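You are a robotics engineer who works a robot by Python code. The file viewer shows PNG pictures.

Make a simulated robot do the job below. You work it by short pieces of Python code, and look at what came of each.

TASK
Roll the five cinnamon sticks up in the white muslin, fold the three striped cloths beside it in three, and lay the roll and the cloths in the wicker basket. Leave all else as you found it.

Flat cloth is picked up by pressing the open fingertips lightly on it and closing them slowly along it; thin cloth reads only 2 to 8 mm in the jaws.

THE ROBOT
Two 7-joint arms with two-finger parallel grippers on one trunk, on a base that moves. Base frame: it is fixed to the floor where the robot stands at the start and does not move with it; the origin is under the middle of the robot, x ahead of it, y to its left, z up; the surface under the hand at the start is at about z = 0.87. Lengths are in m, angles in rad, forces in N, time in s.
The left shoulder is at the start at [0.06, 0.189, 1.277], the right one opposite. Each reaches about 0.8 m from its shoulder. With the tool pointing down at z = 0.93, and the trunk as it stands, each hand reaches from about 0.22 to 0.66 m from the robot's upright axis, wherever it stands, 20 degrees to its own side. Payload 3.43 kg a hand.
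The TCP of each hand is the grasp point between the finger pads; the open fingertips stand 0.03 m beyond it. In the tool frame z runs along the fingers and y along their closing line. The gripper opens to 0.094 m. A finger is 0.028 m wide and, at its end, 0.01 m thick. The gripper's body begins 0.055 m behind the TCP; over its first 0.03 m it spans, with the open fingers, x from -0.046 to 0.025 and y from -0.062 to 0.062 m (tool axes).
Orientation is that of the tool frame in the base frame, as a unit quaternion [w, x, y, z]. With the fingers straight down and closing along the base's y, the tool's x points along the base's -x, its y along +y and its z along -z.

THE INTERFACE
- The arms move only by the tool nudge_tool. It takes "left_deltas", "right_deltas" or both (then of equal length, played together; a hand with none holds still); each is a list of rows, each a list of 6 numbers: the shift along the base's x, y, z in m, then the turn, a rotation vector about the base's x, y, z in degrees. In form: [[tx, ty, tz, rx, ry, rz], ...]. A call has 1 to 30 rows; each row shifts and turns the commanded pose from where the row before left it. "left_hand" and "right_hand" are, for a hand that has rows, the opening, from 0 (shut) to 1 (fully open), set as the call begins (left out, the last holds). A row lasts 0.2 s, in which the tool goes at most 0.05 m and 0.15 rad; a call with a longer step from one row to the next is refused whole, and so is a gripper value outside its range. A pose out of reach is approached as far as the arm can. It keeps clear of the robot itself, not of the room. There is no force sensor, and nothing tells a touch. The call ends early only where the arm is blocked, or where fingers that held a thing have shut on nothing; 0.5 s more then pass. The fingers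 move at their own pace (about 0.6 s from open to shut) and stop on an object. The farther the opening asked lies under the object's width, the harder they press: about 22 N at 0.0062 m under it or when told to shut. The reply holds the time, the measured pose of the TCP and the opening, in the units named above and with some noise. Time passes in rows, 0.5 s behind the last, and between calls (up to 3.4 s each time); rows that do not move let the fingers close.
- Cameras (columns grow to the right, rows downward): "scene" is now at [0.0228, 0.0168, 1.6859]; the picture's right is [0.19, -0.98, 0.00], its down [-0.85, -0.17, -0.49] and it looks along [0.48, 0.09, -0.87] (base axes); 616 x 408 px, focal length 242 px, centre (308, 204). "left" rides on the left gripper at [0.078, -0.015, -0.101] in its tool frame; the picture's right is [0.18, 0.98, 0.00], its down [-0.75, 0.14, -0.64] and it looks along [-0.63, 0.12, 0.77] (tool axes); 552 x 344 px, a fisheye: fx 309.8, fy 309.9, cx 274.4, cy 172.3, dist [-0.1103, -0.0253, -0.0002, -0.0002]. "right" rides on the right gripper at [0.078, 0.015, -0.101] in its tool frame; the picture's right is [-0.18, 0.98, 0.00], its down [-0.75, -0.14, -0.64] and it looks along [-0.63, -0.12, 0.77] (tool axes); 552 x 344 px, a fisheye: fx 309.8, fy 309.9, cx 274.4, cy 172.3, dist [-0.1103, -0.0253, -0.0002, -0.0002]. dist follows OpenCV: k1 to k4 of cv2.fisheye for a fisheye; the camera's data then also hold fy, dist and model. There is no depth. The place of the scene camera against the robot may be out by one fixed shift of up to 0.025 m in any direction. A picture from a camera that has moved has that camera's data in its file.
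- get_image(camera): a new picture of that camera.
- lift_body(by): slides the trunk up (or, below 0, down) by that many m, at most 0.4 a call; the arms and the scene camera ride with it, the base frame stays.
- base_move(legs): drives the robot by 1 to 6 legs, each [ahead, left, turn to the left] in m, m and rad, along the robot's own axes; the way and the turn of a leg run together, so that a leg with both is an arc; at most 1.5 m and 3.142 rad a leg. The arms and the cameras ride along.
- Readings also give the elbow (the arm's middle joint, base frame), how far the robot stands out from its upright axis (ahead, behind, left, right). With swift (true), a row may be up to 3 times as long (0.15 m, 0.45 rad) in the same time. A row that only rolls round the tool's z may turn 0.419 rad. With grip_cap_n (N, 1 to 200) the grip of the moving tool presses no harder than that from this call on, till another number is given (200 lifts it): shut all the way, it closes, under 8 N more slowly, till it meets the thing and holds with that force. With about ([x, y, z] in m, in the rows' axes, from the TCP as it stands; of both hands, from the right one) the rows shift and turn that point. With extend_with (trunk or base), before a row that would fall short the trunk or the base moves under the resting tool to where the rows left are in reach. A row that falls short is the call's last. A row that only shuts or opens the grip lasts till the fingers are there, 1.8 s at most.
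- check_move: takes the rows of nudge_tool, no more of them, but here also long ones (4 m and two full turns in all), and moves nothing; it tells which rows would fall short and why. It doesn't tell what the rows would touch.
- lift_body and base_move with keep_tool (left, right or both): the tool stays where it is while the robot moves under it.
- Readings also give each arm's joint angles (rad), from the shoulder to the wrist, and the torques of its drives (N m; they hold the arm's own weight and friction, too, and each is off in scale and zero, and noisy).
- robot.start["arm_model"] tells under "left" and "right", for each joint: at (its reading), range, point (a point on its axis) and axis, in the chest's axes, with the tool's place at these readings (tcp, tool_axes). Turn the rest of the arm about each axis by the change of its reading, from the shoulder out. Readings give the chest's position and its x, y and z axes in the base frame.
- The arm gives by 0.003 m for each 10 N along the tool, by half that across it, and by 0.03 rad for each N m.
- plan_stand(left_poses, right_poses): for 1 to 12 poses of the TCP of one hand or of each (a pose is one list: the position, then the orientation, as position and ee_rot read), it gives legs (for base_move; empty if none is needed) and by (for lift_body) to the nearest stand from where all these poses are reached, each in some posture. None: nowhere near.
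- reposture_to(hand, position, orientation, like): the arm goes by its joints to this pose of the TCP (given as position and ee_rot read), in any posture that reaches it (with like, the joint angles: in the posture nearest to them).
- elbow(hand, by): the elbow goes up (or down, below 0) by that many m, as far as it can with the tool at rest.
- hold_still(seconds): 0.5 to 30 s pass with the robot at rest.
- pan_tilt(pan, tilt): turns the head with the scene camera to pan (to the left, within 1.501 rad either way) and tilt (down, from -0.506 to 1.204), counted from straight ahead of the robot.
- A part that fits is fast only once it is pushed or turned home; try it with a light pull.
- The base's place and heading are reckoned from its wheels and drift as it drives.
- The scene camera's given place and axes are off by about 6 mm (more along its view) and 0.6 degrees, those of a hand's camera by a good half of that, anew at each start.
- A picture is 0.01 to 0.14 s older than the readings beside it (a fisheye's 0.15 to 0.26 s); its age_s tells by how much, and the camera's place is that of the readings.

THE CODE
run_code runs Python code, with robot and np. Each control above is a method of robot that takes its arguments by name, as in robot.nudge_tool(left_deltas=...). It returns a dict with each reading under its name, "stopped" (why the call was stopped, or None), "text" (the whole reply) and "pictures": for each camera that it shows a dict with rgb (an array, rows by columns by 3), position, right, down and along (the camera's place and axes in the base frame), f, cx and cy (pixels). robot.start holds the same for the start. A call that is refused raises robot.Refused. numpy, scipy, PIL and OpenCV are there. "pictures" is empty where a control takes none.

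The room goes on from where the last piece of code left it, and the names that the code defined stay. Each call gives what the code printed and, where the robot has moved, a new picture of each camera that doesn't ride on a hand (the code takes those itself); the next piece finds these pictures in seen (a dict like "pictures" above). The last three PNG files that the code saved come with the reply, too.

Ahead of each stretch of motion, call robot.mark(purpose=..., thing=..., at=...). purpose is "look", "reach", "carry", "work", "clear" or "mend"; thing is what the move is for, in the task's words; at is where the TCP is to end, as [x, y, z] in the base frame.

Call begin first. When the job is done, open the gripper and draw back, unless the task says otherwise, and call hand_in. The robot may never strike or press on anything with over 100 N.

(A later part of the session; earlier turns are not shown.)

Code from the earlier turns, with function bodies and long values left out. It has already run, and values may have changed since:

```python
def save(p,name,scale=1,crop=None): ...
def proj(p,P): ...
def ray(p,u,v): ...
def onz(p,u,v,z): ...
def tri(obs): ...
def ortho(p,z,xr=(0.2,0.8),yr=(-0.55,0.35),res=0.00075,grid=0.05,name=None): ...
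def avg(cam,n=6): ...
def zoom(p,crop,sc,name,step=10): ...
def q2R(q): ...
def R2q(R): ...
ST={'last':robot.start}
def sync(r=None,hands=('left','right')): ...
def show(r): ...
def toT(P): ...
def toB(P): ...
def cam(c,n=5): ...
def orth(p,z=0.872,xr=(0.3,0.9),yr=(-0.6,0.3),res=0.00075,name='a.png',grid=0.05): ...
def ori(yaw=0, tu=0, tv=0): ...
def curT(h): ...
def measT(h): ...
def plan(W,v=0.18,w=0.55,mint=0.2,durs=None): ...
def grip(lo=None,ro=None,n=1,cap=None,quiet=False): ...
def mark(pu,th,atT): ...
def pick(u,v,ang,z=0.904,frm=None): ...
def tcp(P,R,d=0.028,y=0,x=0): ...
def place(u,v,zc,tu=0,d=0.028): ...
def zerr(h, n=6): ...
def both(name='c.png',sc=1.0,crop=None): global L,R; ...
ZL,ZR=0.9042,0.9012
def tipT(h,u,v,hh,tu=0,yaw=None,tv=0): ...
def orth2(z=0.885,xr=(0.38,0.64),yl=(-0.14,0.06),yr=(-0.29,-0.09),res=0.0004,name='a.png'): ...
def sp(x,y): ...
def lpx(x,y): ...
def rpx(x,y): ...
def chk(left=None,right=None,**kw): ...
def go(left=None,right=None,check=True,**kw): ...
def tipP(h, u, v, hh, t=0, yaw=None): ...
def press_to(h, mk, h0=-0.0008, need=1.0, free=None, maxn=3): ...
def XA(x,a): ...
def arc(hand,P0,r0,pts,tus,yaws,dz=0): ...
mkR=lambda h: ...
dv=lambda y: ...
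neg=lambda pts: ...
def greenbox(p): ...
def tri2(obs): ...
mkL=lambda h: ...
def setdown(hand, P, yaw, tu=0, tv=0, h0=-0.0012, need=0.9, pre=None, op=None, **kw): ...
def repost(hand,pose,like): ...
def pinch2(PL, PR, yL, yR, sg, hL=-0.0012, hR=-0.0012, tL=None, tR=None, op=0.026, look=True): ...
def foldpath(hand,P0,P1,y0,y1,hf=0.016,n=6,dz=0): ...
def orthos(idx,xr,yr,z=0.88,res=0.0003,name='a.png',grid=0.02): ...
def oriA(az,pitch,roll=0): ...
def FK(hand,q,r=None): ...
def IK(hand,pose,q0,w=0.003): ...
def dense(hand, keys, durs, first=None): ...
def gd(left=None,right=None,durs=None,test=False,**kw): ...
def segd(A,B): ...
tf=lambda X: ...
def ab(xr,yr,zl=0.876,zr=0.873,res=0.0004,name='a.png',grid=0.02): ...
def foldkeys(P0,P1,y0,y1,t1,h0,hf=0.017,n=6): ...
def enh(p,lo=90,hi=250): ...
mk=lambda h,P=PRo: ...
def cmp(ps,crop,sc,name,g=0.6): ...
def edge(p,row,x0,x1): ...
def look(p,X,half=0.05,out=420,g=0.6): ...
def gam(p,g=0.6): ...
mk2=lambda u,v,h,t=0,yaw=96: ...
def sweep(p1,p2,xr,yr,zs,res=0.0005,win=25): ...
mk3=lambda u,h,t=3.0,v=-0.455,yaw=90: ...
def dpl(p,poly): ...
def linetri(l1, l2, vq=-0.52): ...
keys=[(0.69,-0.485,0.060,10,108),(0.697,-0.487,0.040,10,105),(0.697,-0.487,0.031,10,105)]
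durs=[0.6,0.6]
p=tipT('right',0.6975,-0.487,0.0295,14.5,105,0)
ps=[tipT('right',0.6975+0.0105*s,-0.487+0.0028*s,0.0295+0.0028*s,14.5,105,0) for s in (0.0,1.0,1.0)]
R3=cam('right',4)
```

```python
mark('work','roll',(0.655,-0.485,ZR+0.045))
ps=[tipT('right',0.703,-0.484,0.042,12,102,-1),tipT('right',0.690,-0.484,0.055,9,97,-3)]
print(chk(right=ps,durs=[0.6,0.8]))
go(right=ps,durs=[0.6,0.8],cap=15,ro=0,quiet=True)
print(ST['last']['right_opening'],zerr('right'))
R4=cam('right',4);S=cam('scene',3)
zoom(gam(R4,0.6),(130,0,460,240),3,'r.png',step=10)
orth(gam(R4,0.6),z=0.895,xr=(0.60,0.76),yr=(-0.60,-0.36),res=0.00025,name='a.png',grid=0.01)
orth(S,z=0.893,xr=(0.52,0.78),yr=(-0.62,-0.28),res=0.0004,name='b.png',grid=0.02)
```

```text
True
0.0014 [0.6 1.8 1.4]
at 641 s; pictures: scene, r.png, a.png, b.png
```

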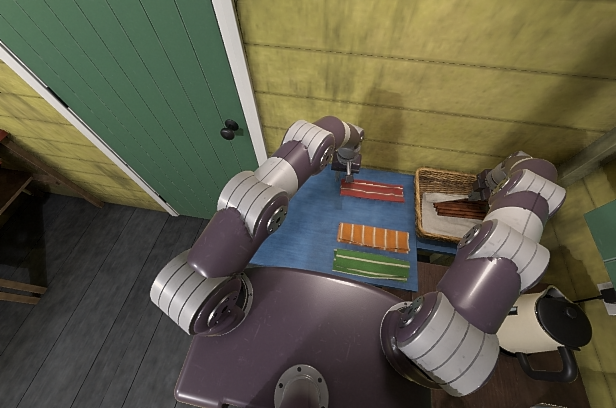

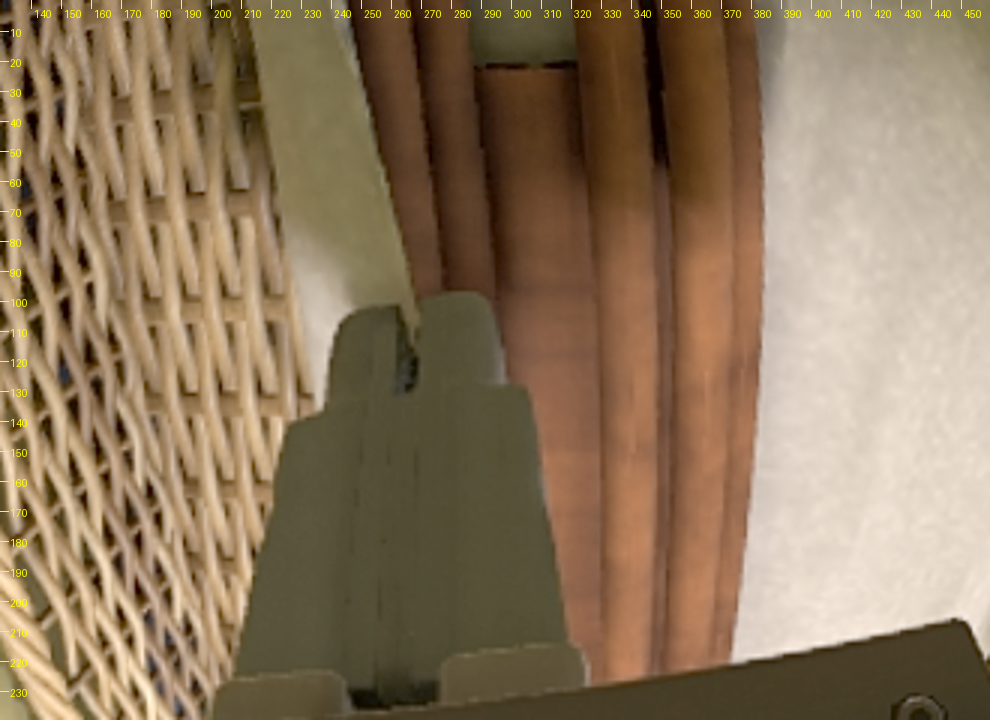

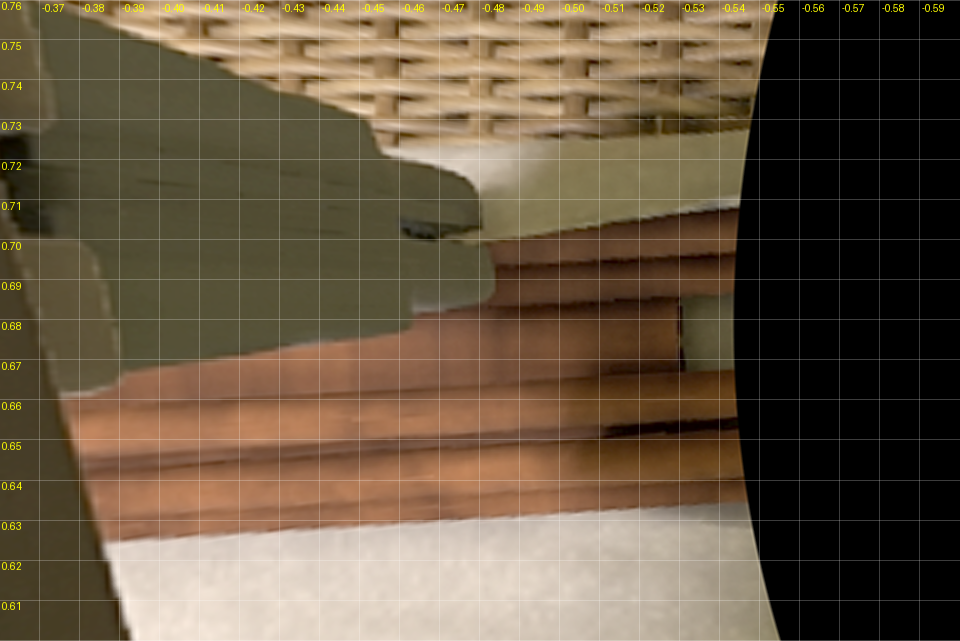

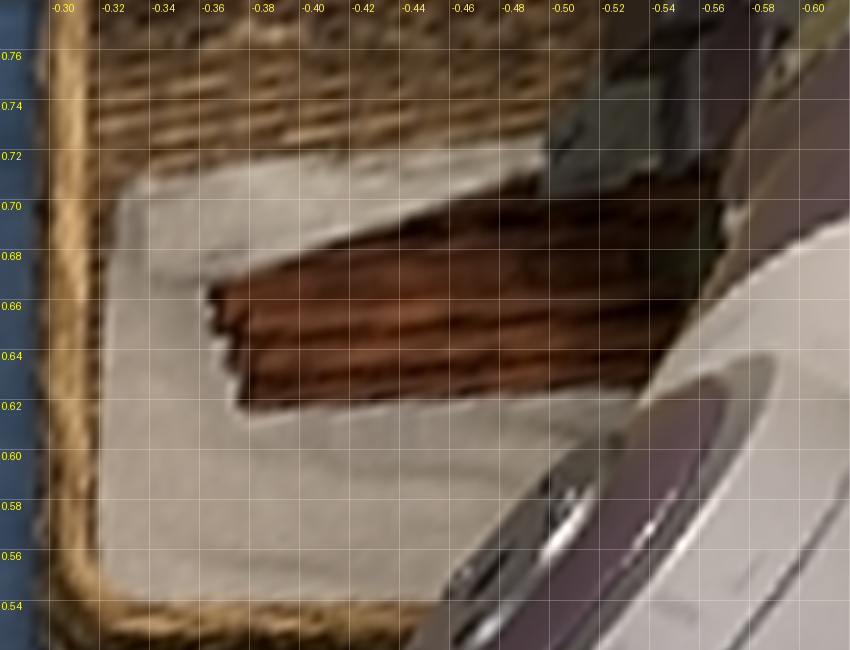

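```python
print(ST['last']['clock'], ST['last']['right_opening'], toT(ST['last']['right_position']))
ps=[tipT('right',0.682,-0.484,0.072,8,95,-3)]
print(chk(right=ps,durs=[1.0]))
go(right=ps,durs=[1.0],cap=15,ro=0,quiet=True)
print(ST['last']['right_opening'],zerr('right'))
R5=cam('right',4);S=cam('scene',3)
zoom(gam(R5,0.6),(130,0,460,240),3,'r.png',step=10)
orth(gam(R5,0.6),z=0.895,xr=(0.60,0.76),yr=(-0.60,-0.36),res=0.00025,name='a.png',grid=0.01)
orth(S,z=0.893,xr=(0.52,0.78),yr=(-0.62,-0.28),res=0.0004,name='b.png',grid=0.02)
```

```text
641.2 0.0014 [ 0.68460539 -0.481394    0.9566    ]
True
0.0014 [1.3 0.9 1.1]
at 643 s; pictures: scene, r.png, a.png, b.png
```

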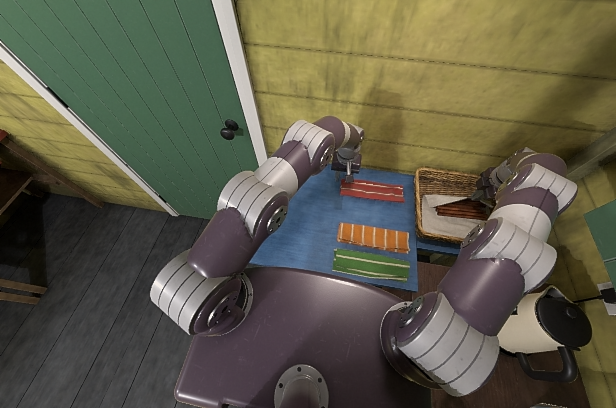

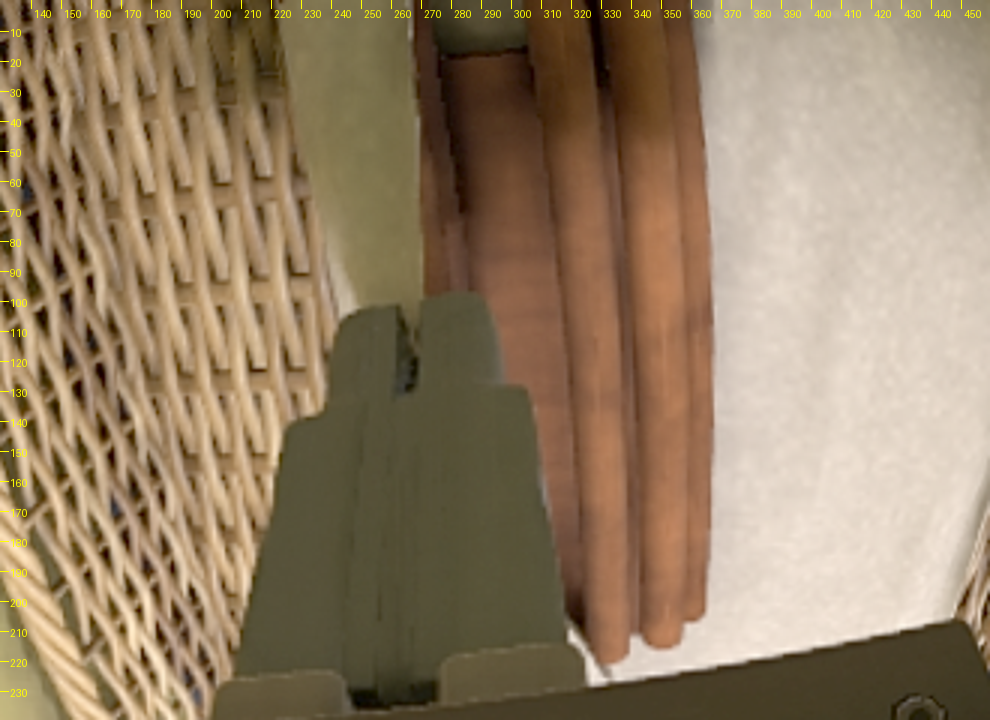

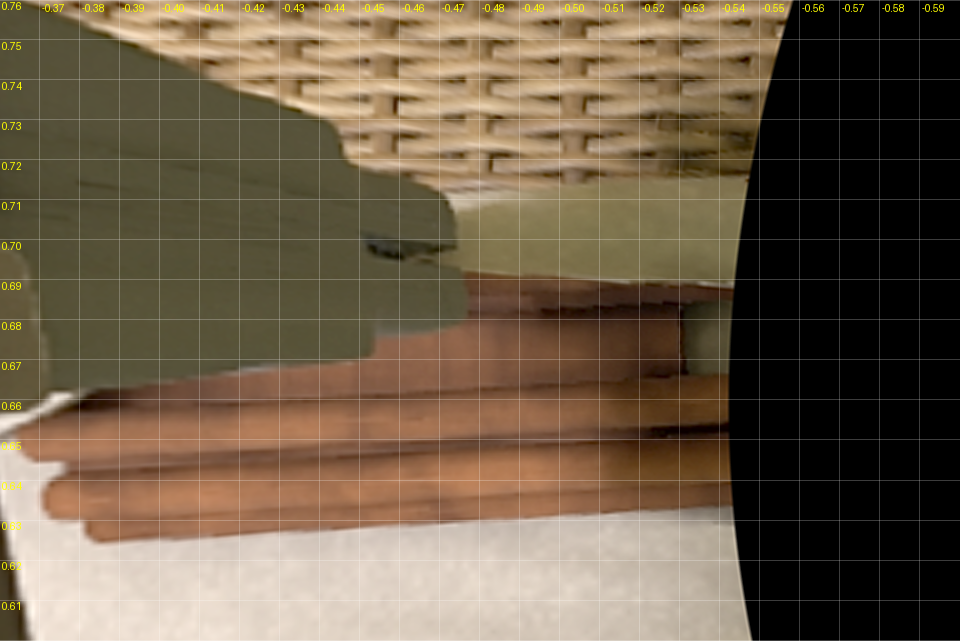

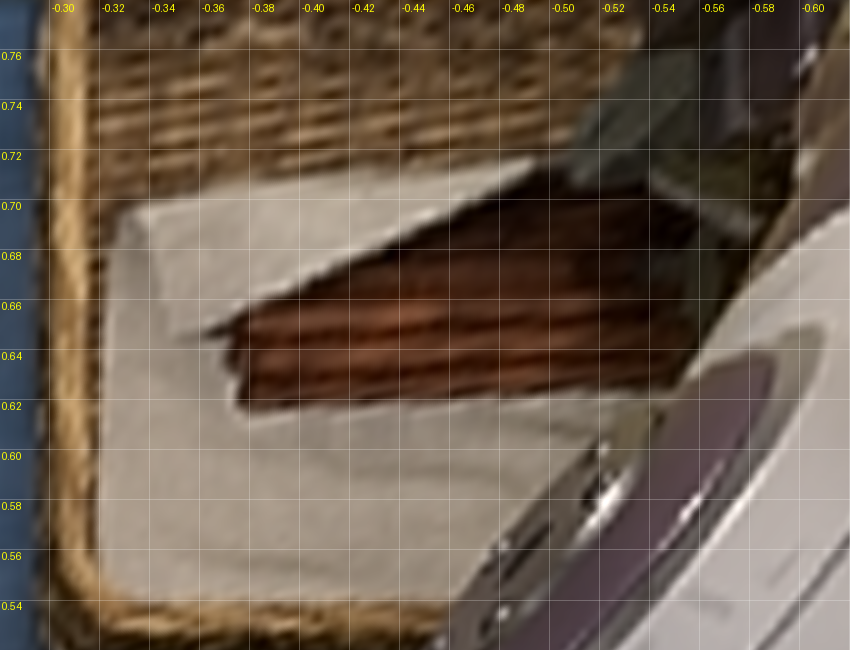

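```python
ps=[tipT('right',0.669,-0.484,0.082,6,94,-3)]
print(chk(right=ps,durs=[1.0]))
go(right=ps,durs=[1.0],cap=15,ro=0,quiet=True)
print(ST['last']['right_opening'],zerr('right'))
R6=cam('right',4);S=cam('scene',3)
zoom(gam(R6,0.6),(130,0,460,240),3,'r.png',step=10)
orth(gam(R6,0.6),z=0.895,xr=(0.60,0.76),yr=(-0.60,-0.36),res=0.00025,name='a.png',grid=0.01)
orth(gam(S,0.7),z=0.893,xr=(0.52,0.78),yr=(-0.62,-0.28),res=0.0004,name='b.png',grid=0.02)
```

```text
True
0.0014 [1.2 2.5 2.1]
at 644 s; pictures: scene, r.png, a.png, b.png
```

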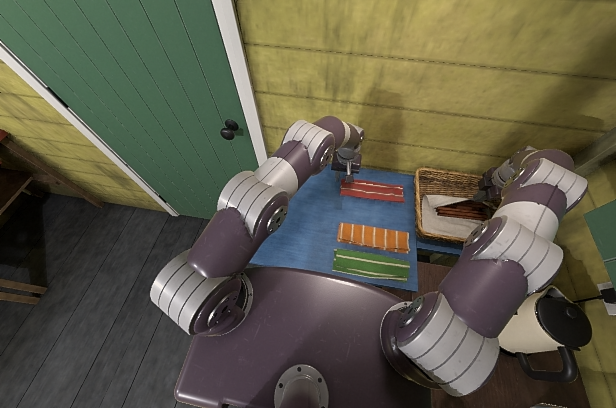

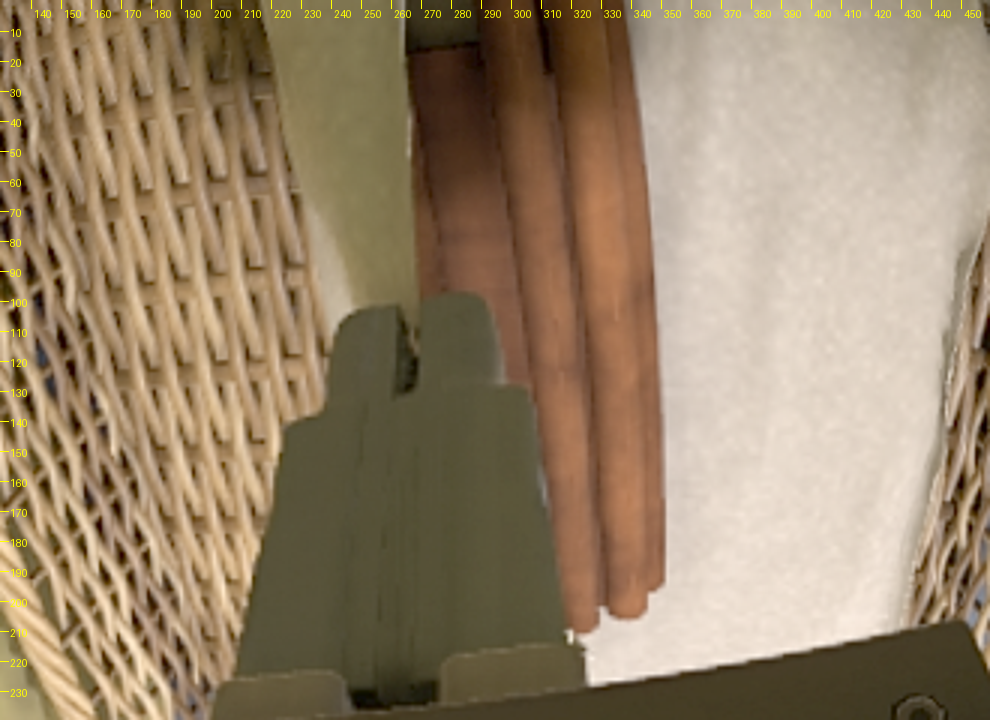

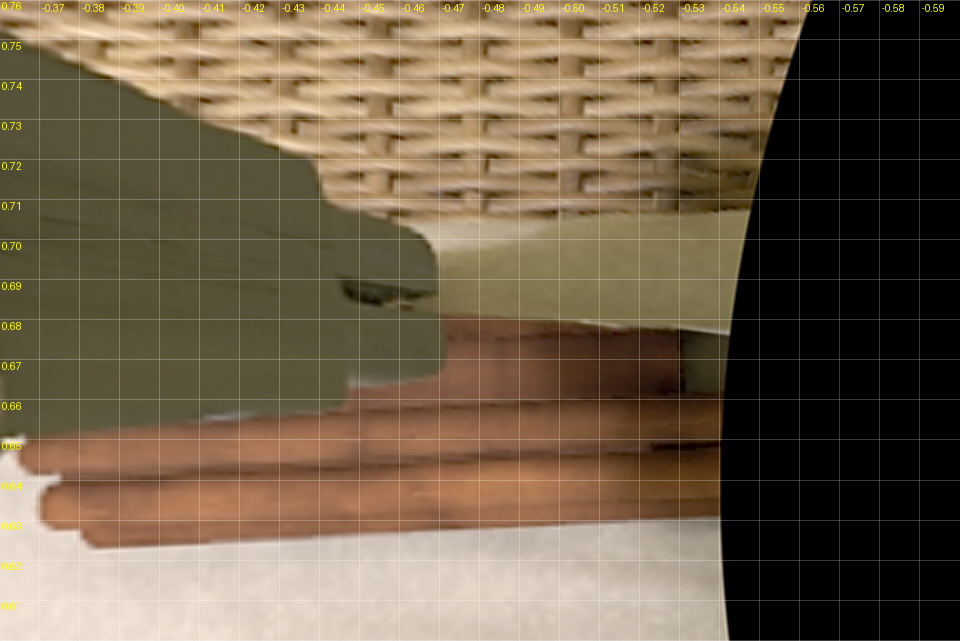

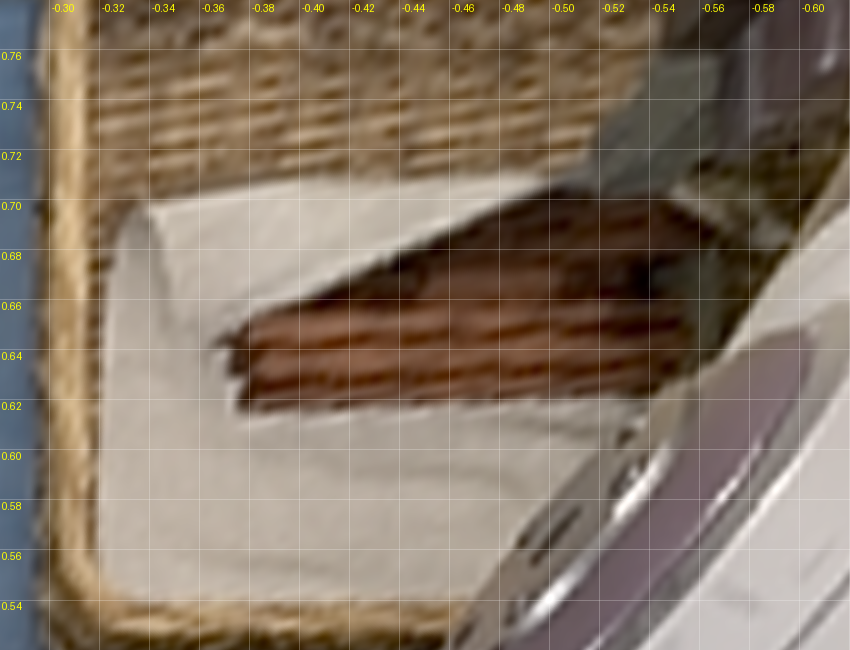

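```python
ps=[tipT('right',0.646,-0.482,0.079,2,94,-3)]
print(chk(right=ps,durs=[1.2]))
go(right=ps,durs=[1.2],cap=15,ro=0,quiet=True)
print(ST['last']['right_opening'],zerr('right'))
R7=cam('right',4);S=cam('scene',3)
zoom(gam(R7,0.6),(130,0,460,240),3,'r.png',step=10)
orth(gam(R7,0.6),z=0.895,xr=(0.60,0.76),yr=(-0.60,-0.36),res=0.00025,name='a.png',grid=0.01)
orth(gam(S,0.7),z=0.893,xr=(0.52,0.78),yr=(-0.62,-0.28),res=0.0004,name='b.png',grid=0.02)
```

```text
True
0.0014 [0.6 2.1 1.2]
at 646 s; pictures: scene, r.png, a.png, b.png
```

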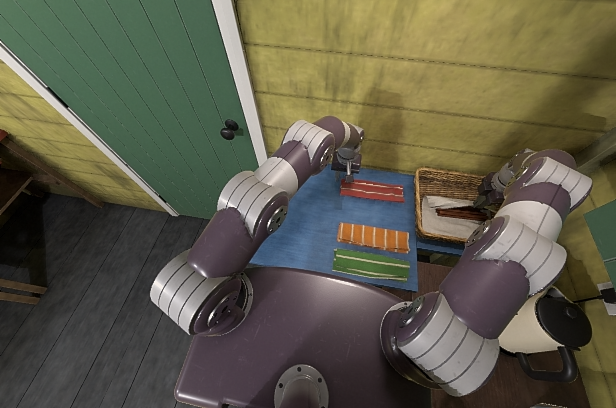

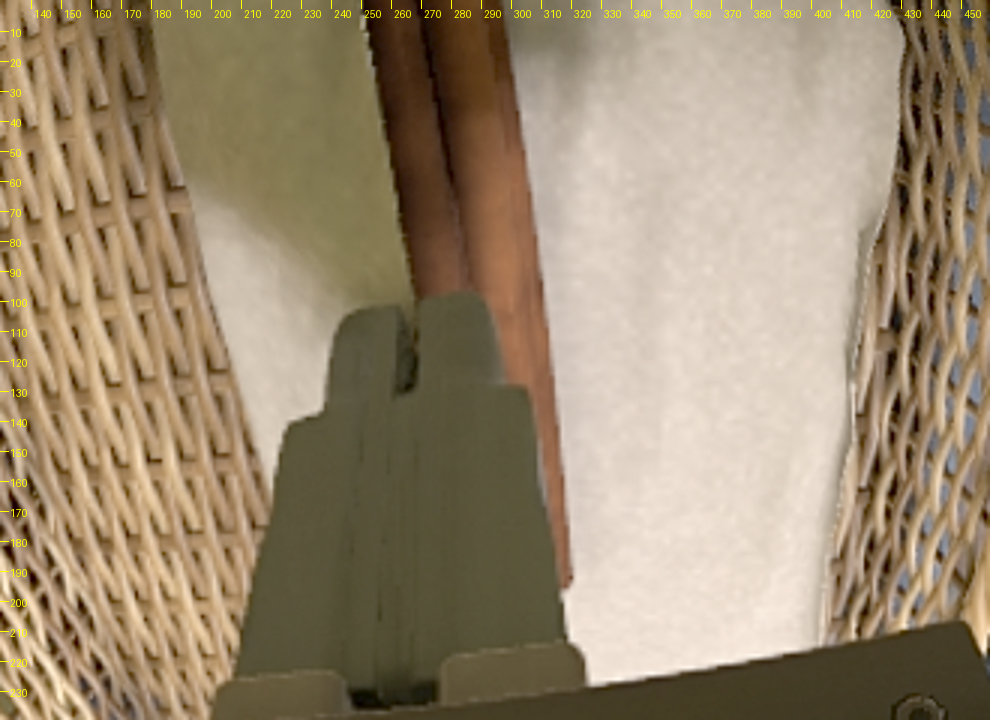

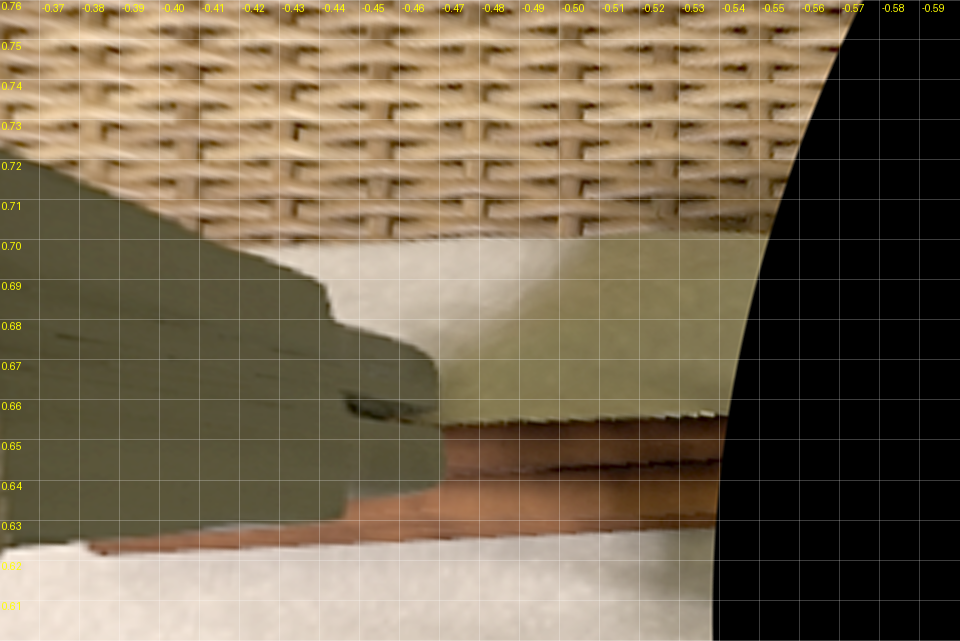

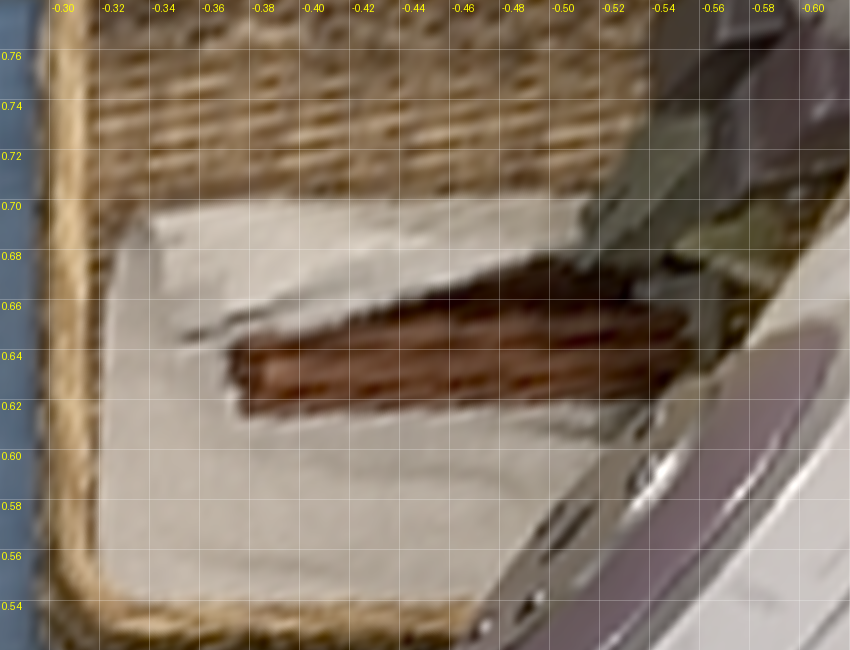

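```python
ps=[tipT('right',0.626,-0.480,0.066,0,93,-2)]
print(chk(right=ps,durs=[1.2]))
go(right=ps,durs=[1.2],cap=15,ro=0,quiet=True)
print(ST['last']['right_opening'],zerr('right'))
R8=cam('right',4);S=cam('scene',3)
zoom(gam(R8,0.8),(100,0,430,240),3,'r.png',step=10)
orth(gam(R8,0.8),z=0.895,xr=(0.58,0.74),yr=(-0.60,-0.34),res=0.00025,name='a.png',grid=0.01)
orth(gam(S,0.7),z=0.893,xr=(0.52,0.78),yr=(-0.62,-0.28),res=0.0004,name='b.png',grid=0.02)
```

```text
True
0.0014 [0.7 3.  1.9]
at 648 s; pictures: scene, r.png, a.png, b.png
```

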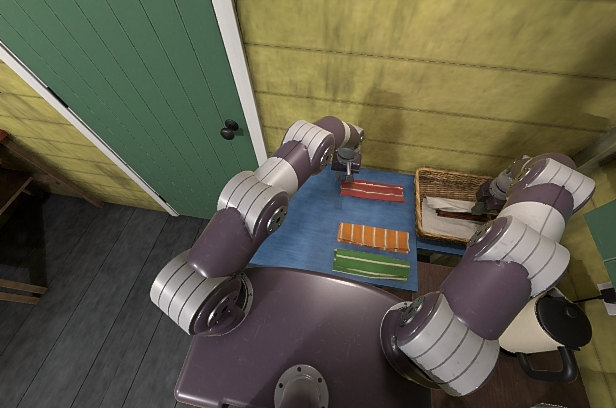

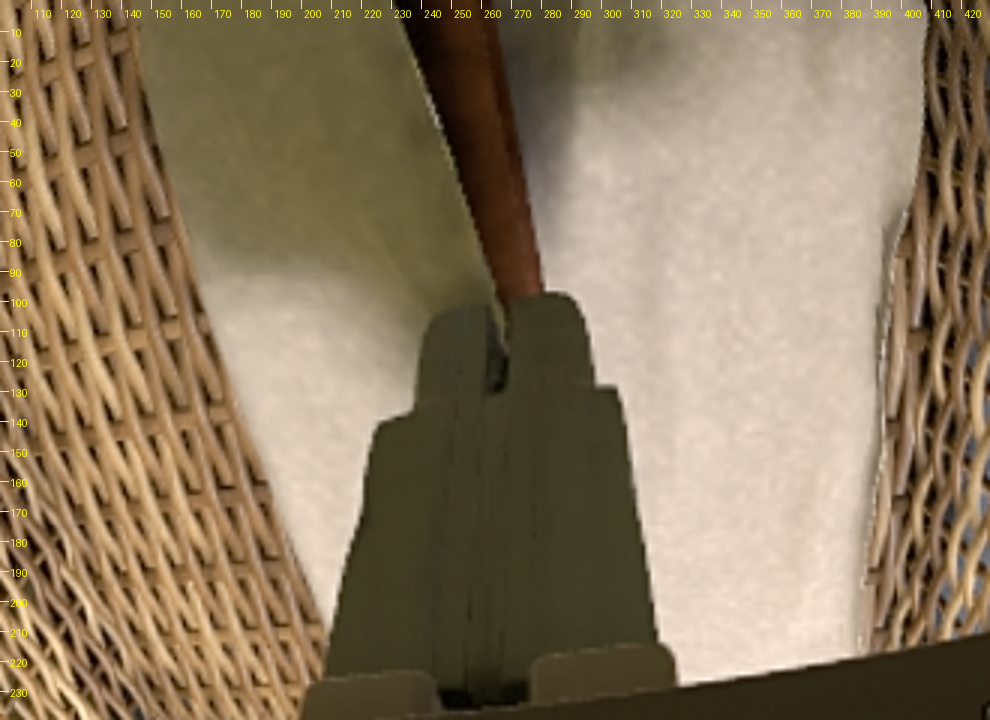

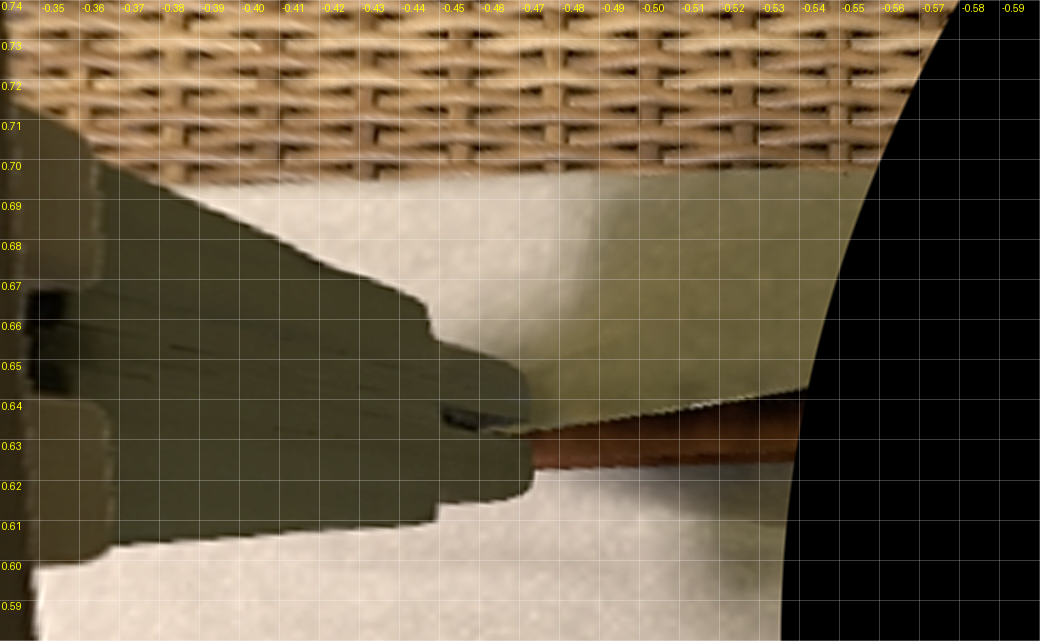

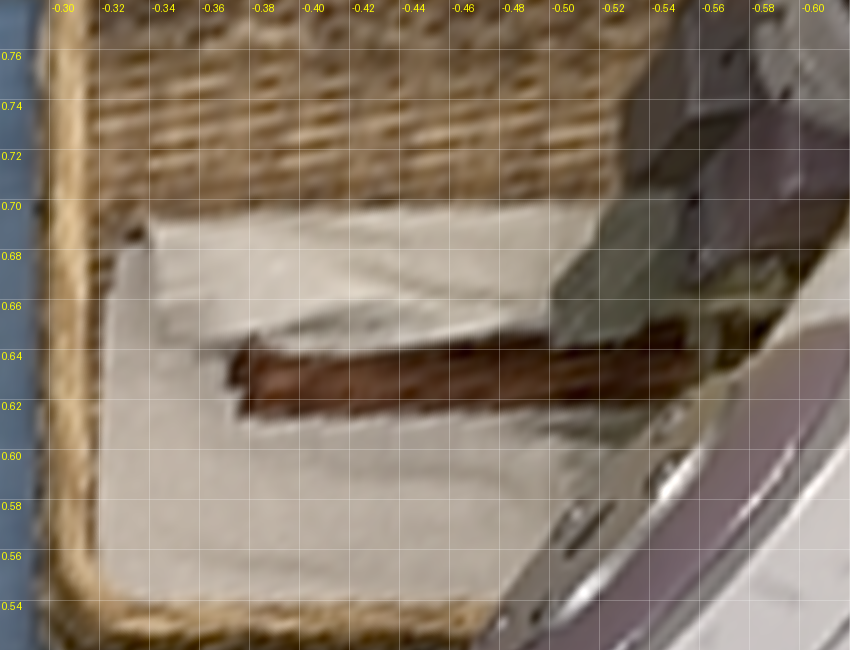

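```python
ps=[tipT('right',0.619,-0.478,0.052,-1,93,-2),tipT('right',0.616,-0.477,0.039,-2,93,-1)]
print(chk(right=ps,durs=[0.6,0.6]))
go(right=ps,durs=[0.6,0.6],cap=15,ro=0,quiet=True)
print(ST['last']['right_opening'],zerr('right'))
R9=cam('right',4);S=cam('scene',3)
zoom(gam(R9,0.8),(60,0,430,240),3,'r.png',step=10)
orth(gam(R9,0.8),z=0.900,xr=(0.58,0.74),yr=(-0.60,-0.34),res=0.00025,name='a.png',grid=0.01)
orth(gam(S,0.7),z=0.898,xr=(0.52,0.78),yr=(-0.62,-0.28),res=0.0004,name='b.png',grid=0.02)
```

```text
True
0.0014 [0.9 1.9 1.2]
at 653 s; pictures: scene, r.png, a.png, b.png
```

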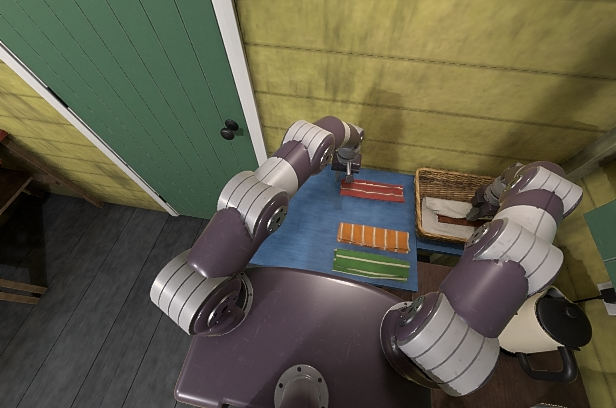

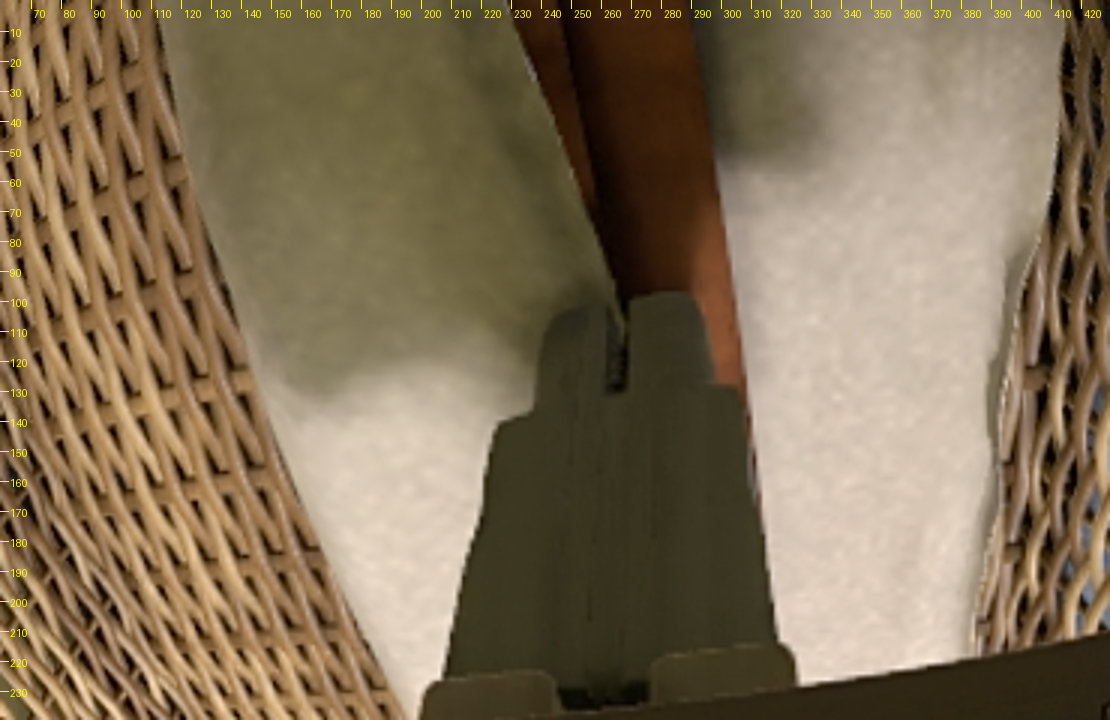

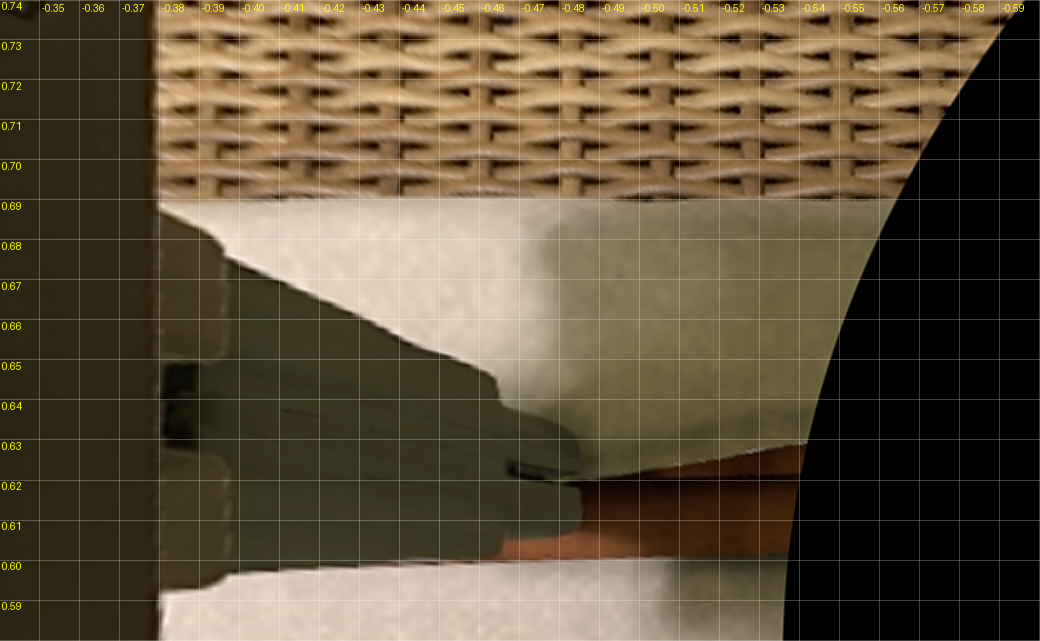

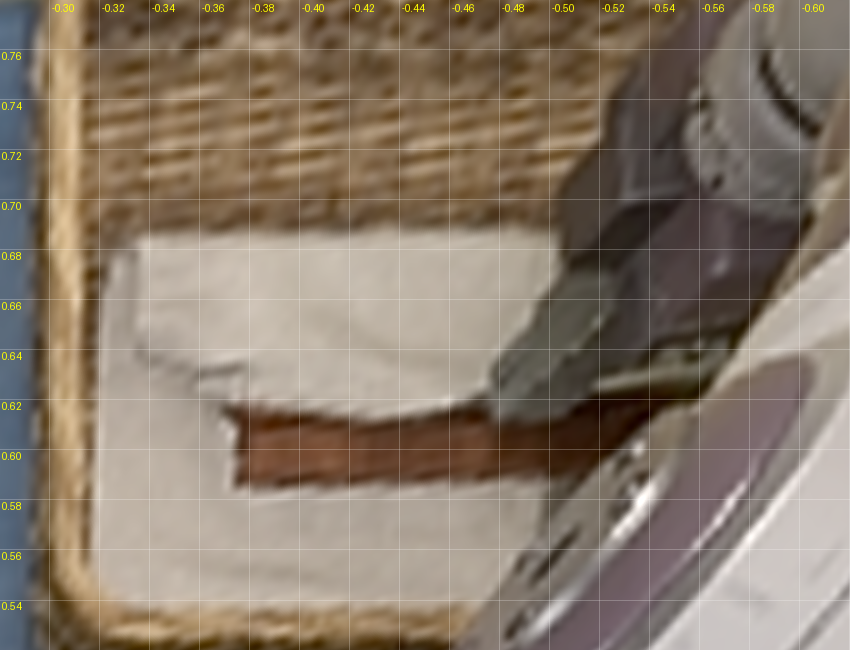

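```python
ps=[tipT('right',0.604,-0.478,0.035,-2,91,-1)]
print(chk(right=ps,durs=[1.0]))
go(right=ps,durs=[1.0],cap=15,ro=0,quiet=True)
print(ST['last']['right_opening'],zerr('right'))
R10=cam('right',4);S=cam('scene',3)
zoom(gam(R10,0.8),(40,0,430,240),3,'r.png',step=10)
orth(gam(R10,0.8),z=0.900,xr=(0.54,0.72),yr=(-0.60,-0.34),res=0.00025,name='a.png',grid=0.01)
orth(gam(S,0.7),z=0.898,xr=(0.52,0.78),yr=(-0.62,-0.28),res=0.0004,name='b.png',grid=0.02)
```

```text
True
0.0014 [1.5 1.4 1. ]
at 656 s; pictures: scene, r.png, a.png, b.png
```

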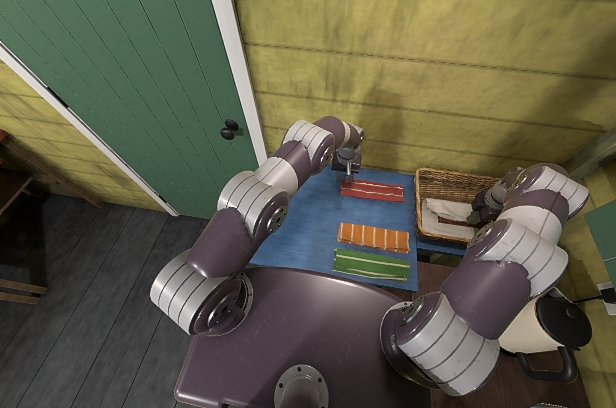

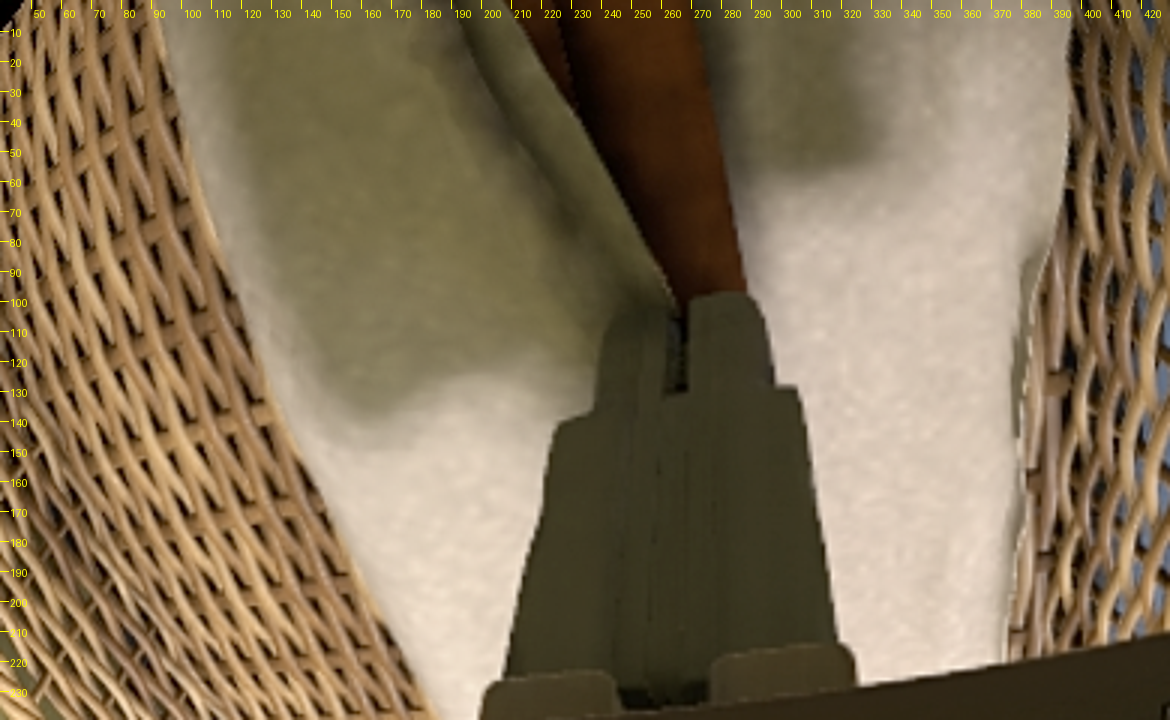

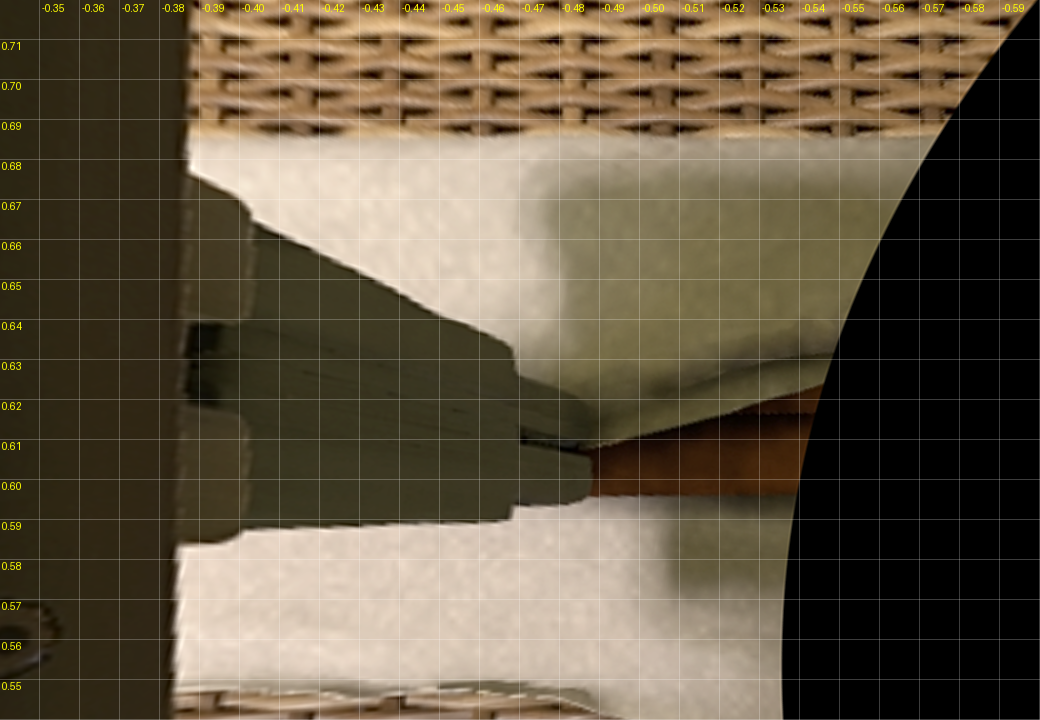

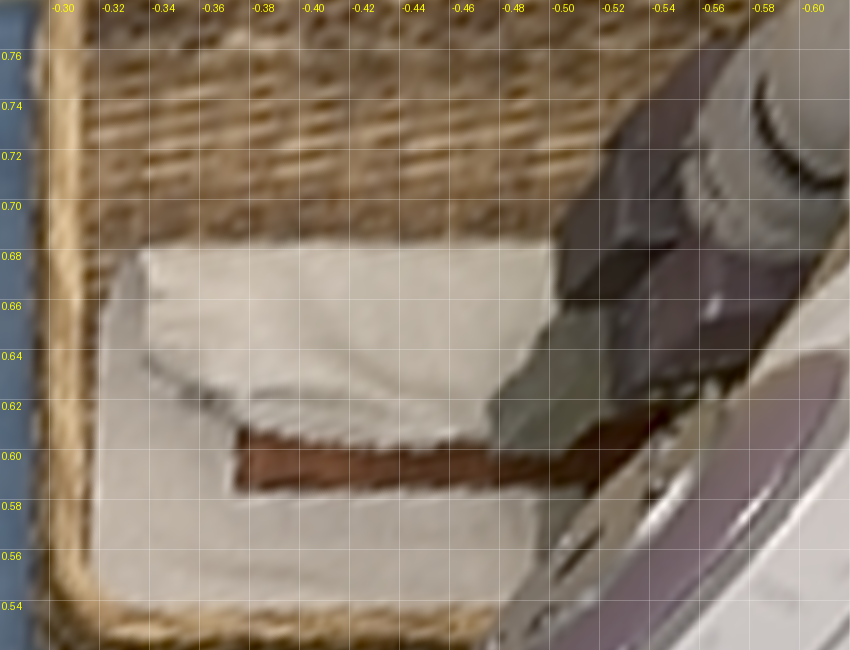

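```python
mark('reach','white muslin',(0.552,-0.452,ZR+0.005))
ps=[tipT('right',0.596,-0.478,0.033,-2,91,-1),tipT('right',0.580,-0.475,0.028,-3,91,-1),tipT('right',0.566,-0.465,0.028,-4,90,-1),tipT('right',0.556,-0.452,0.026,-5,90,-1)]
d=[0.4,0.6,0.4,0.4]
print(chk(right=ps,durs=d))
go(right=ps,durs=d,cap=20,ro=0.018,quiet=True)
print(ST['last']['right_opening'],zerr('right'))
R11=cam('right',4);S=cam('scene',3)
zoom(gam(R11,0.8),(0,0,400,240),3,'r.png',step=10)
orth(gam(R11,0.7),z=0.877,xr=(0.50,0.72),yr=(-0.60,-0.34),res=0.00025,name='a.png',grid=0.01)
orth(gam(S,0.7),z=0.898,xr=(0.52,0.78),yr=(-0.62,-0.28),res=0.0004,name='b.png',grid=0.02)
```

```text
True
0.0175 [0.6 2.2 1.7]
at 661 s; pictures: scene, r.png, a.png, b.png
```

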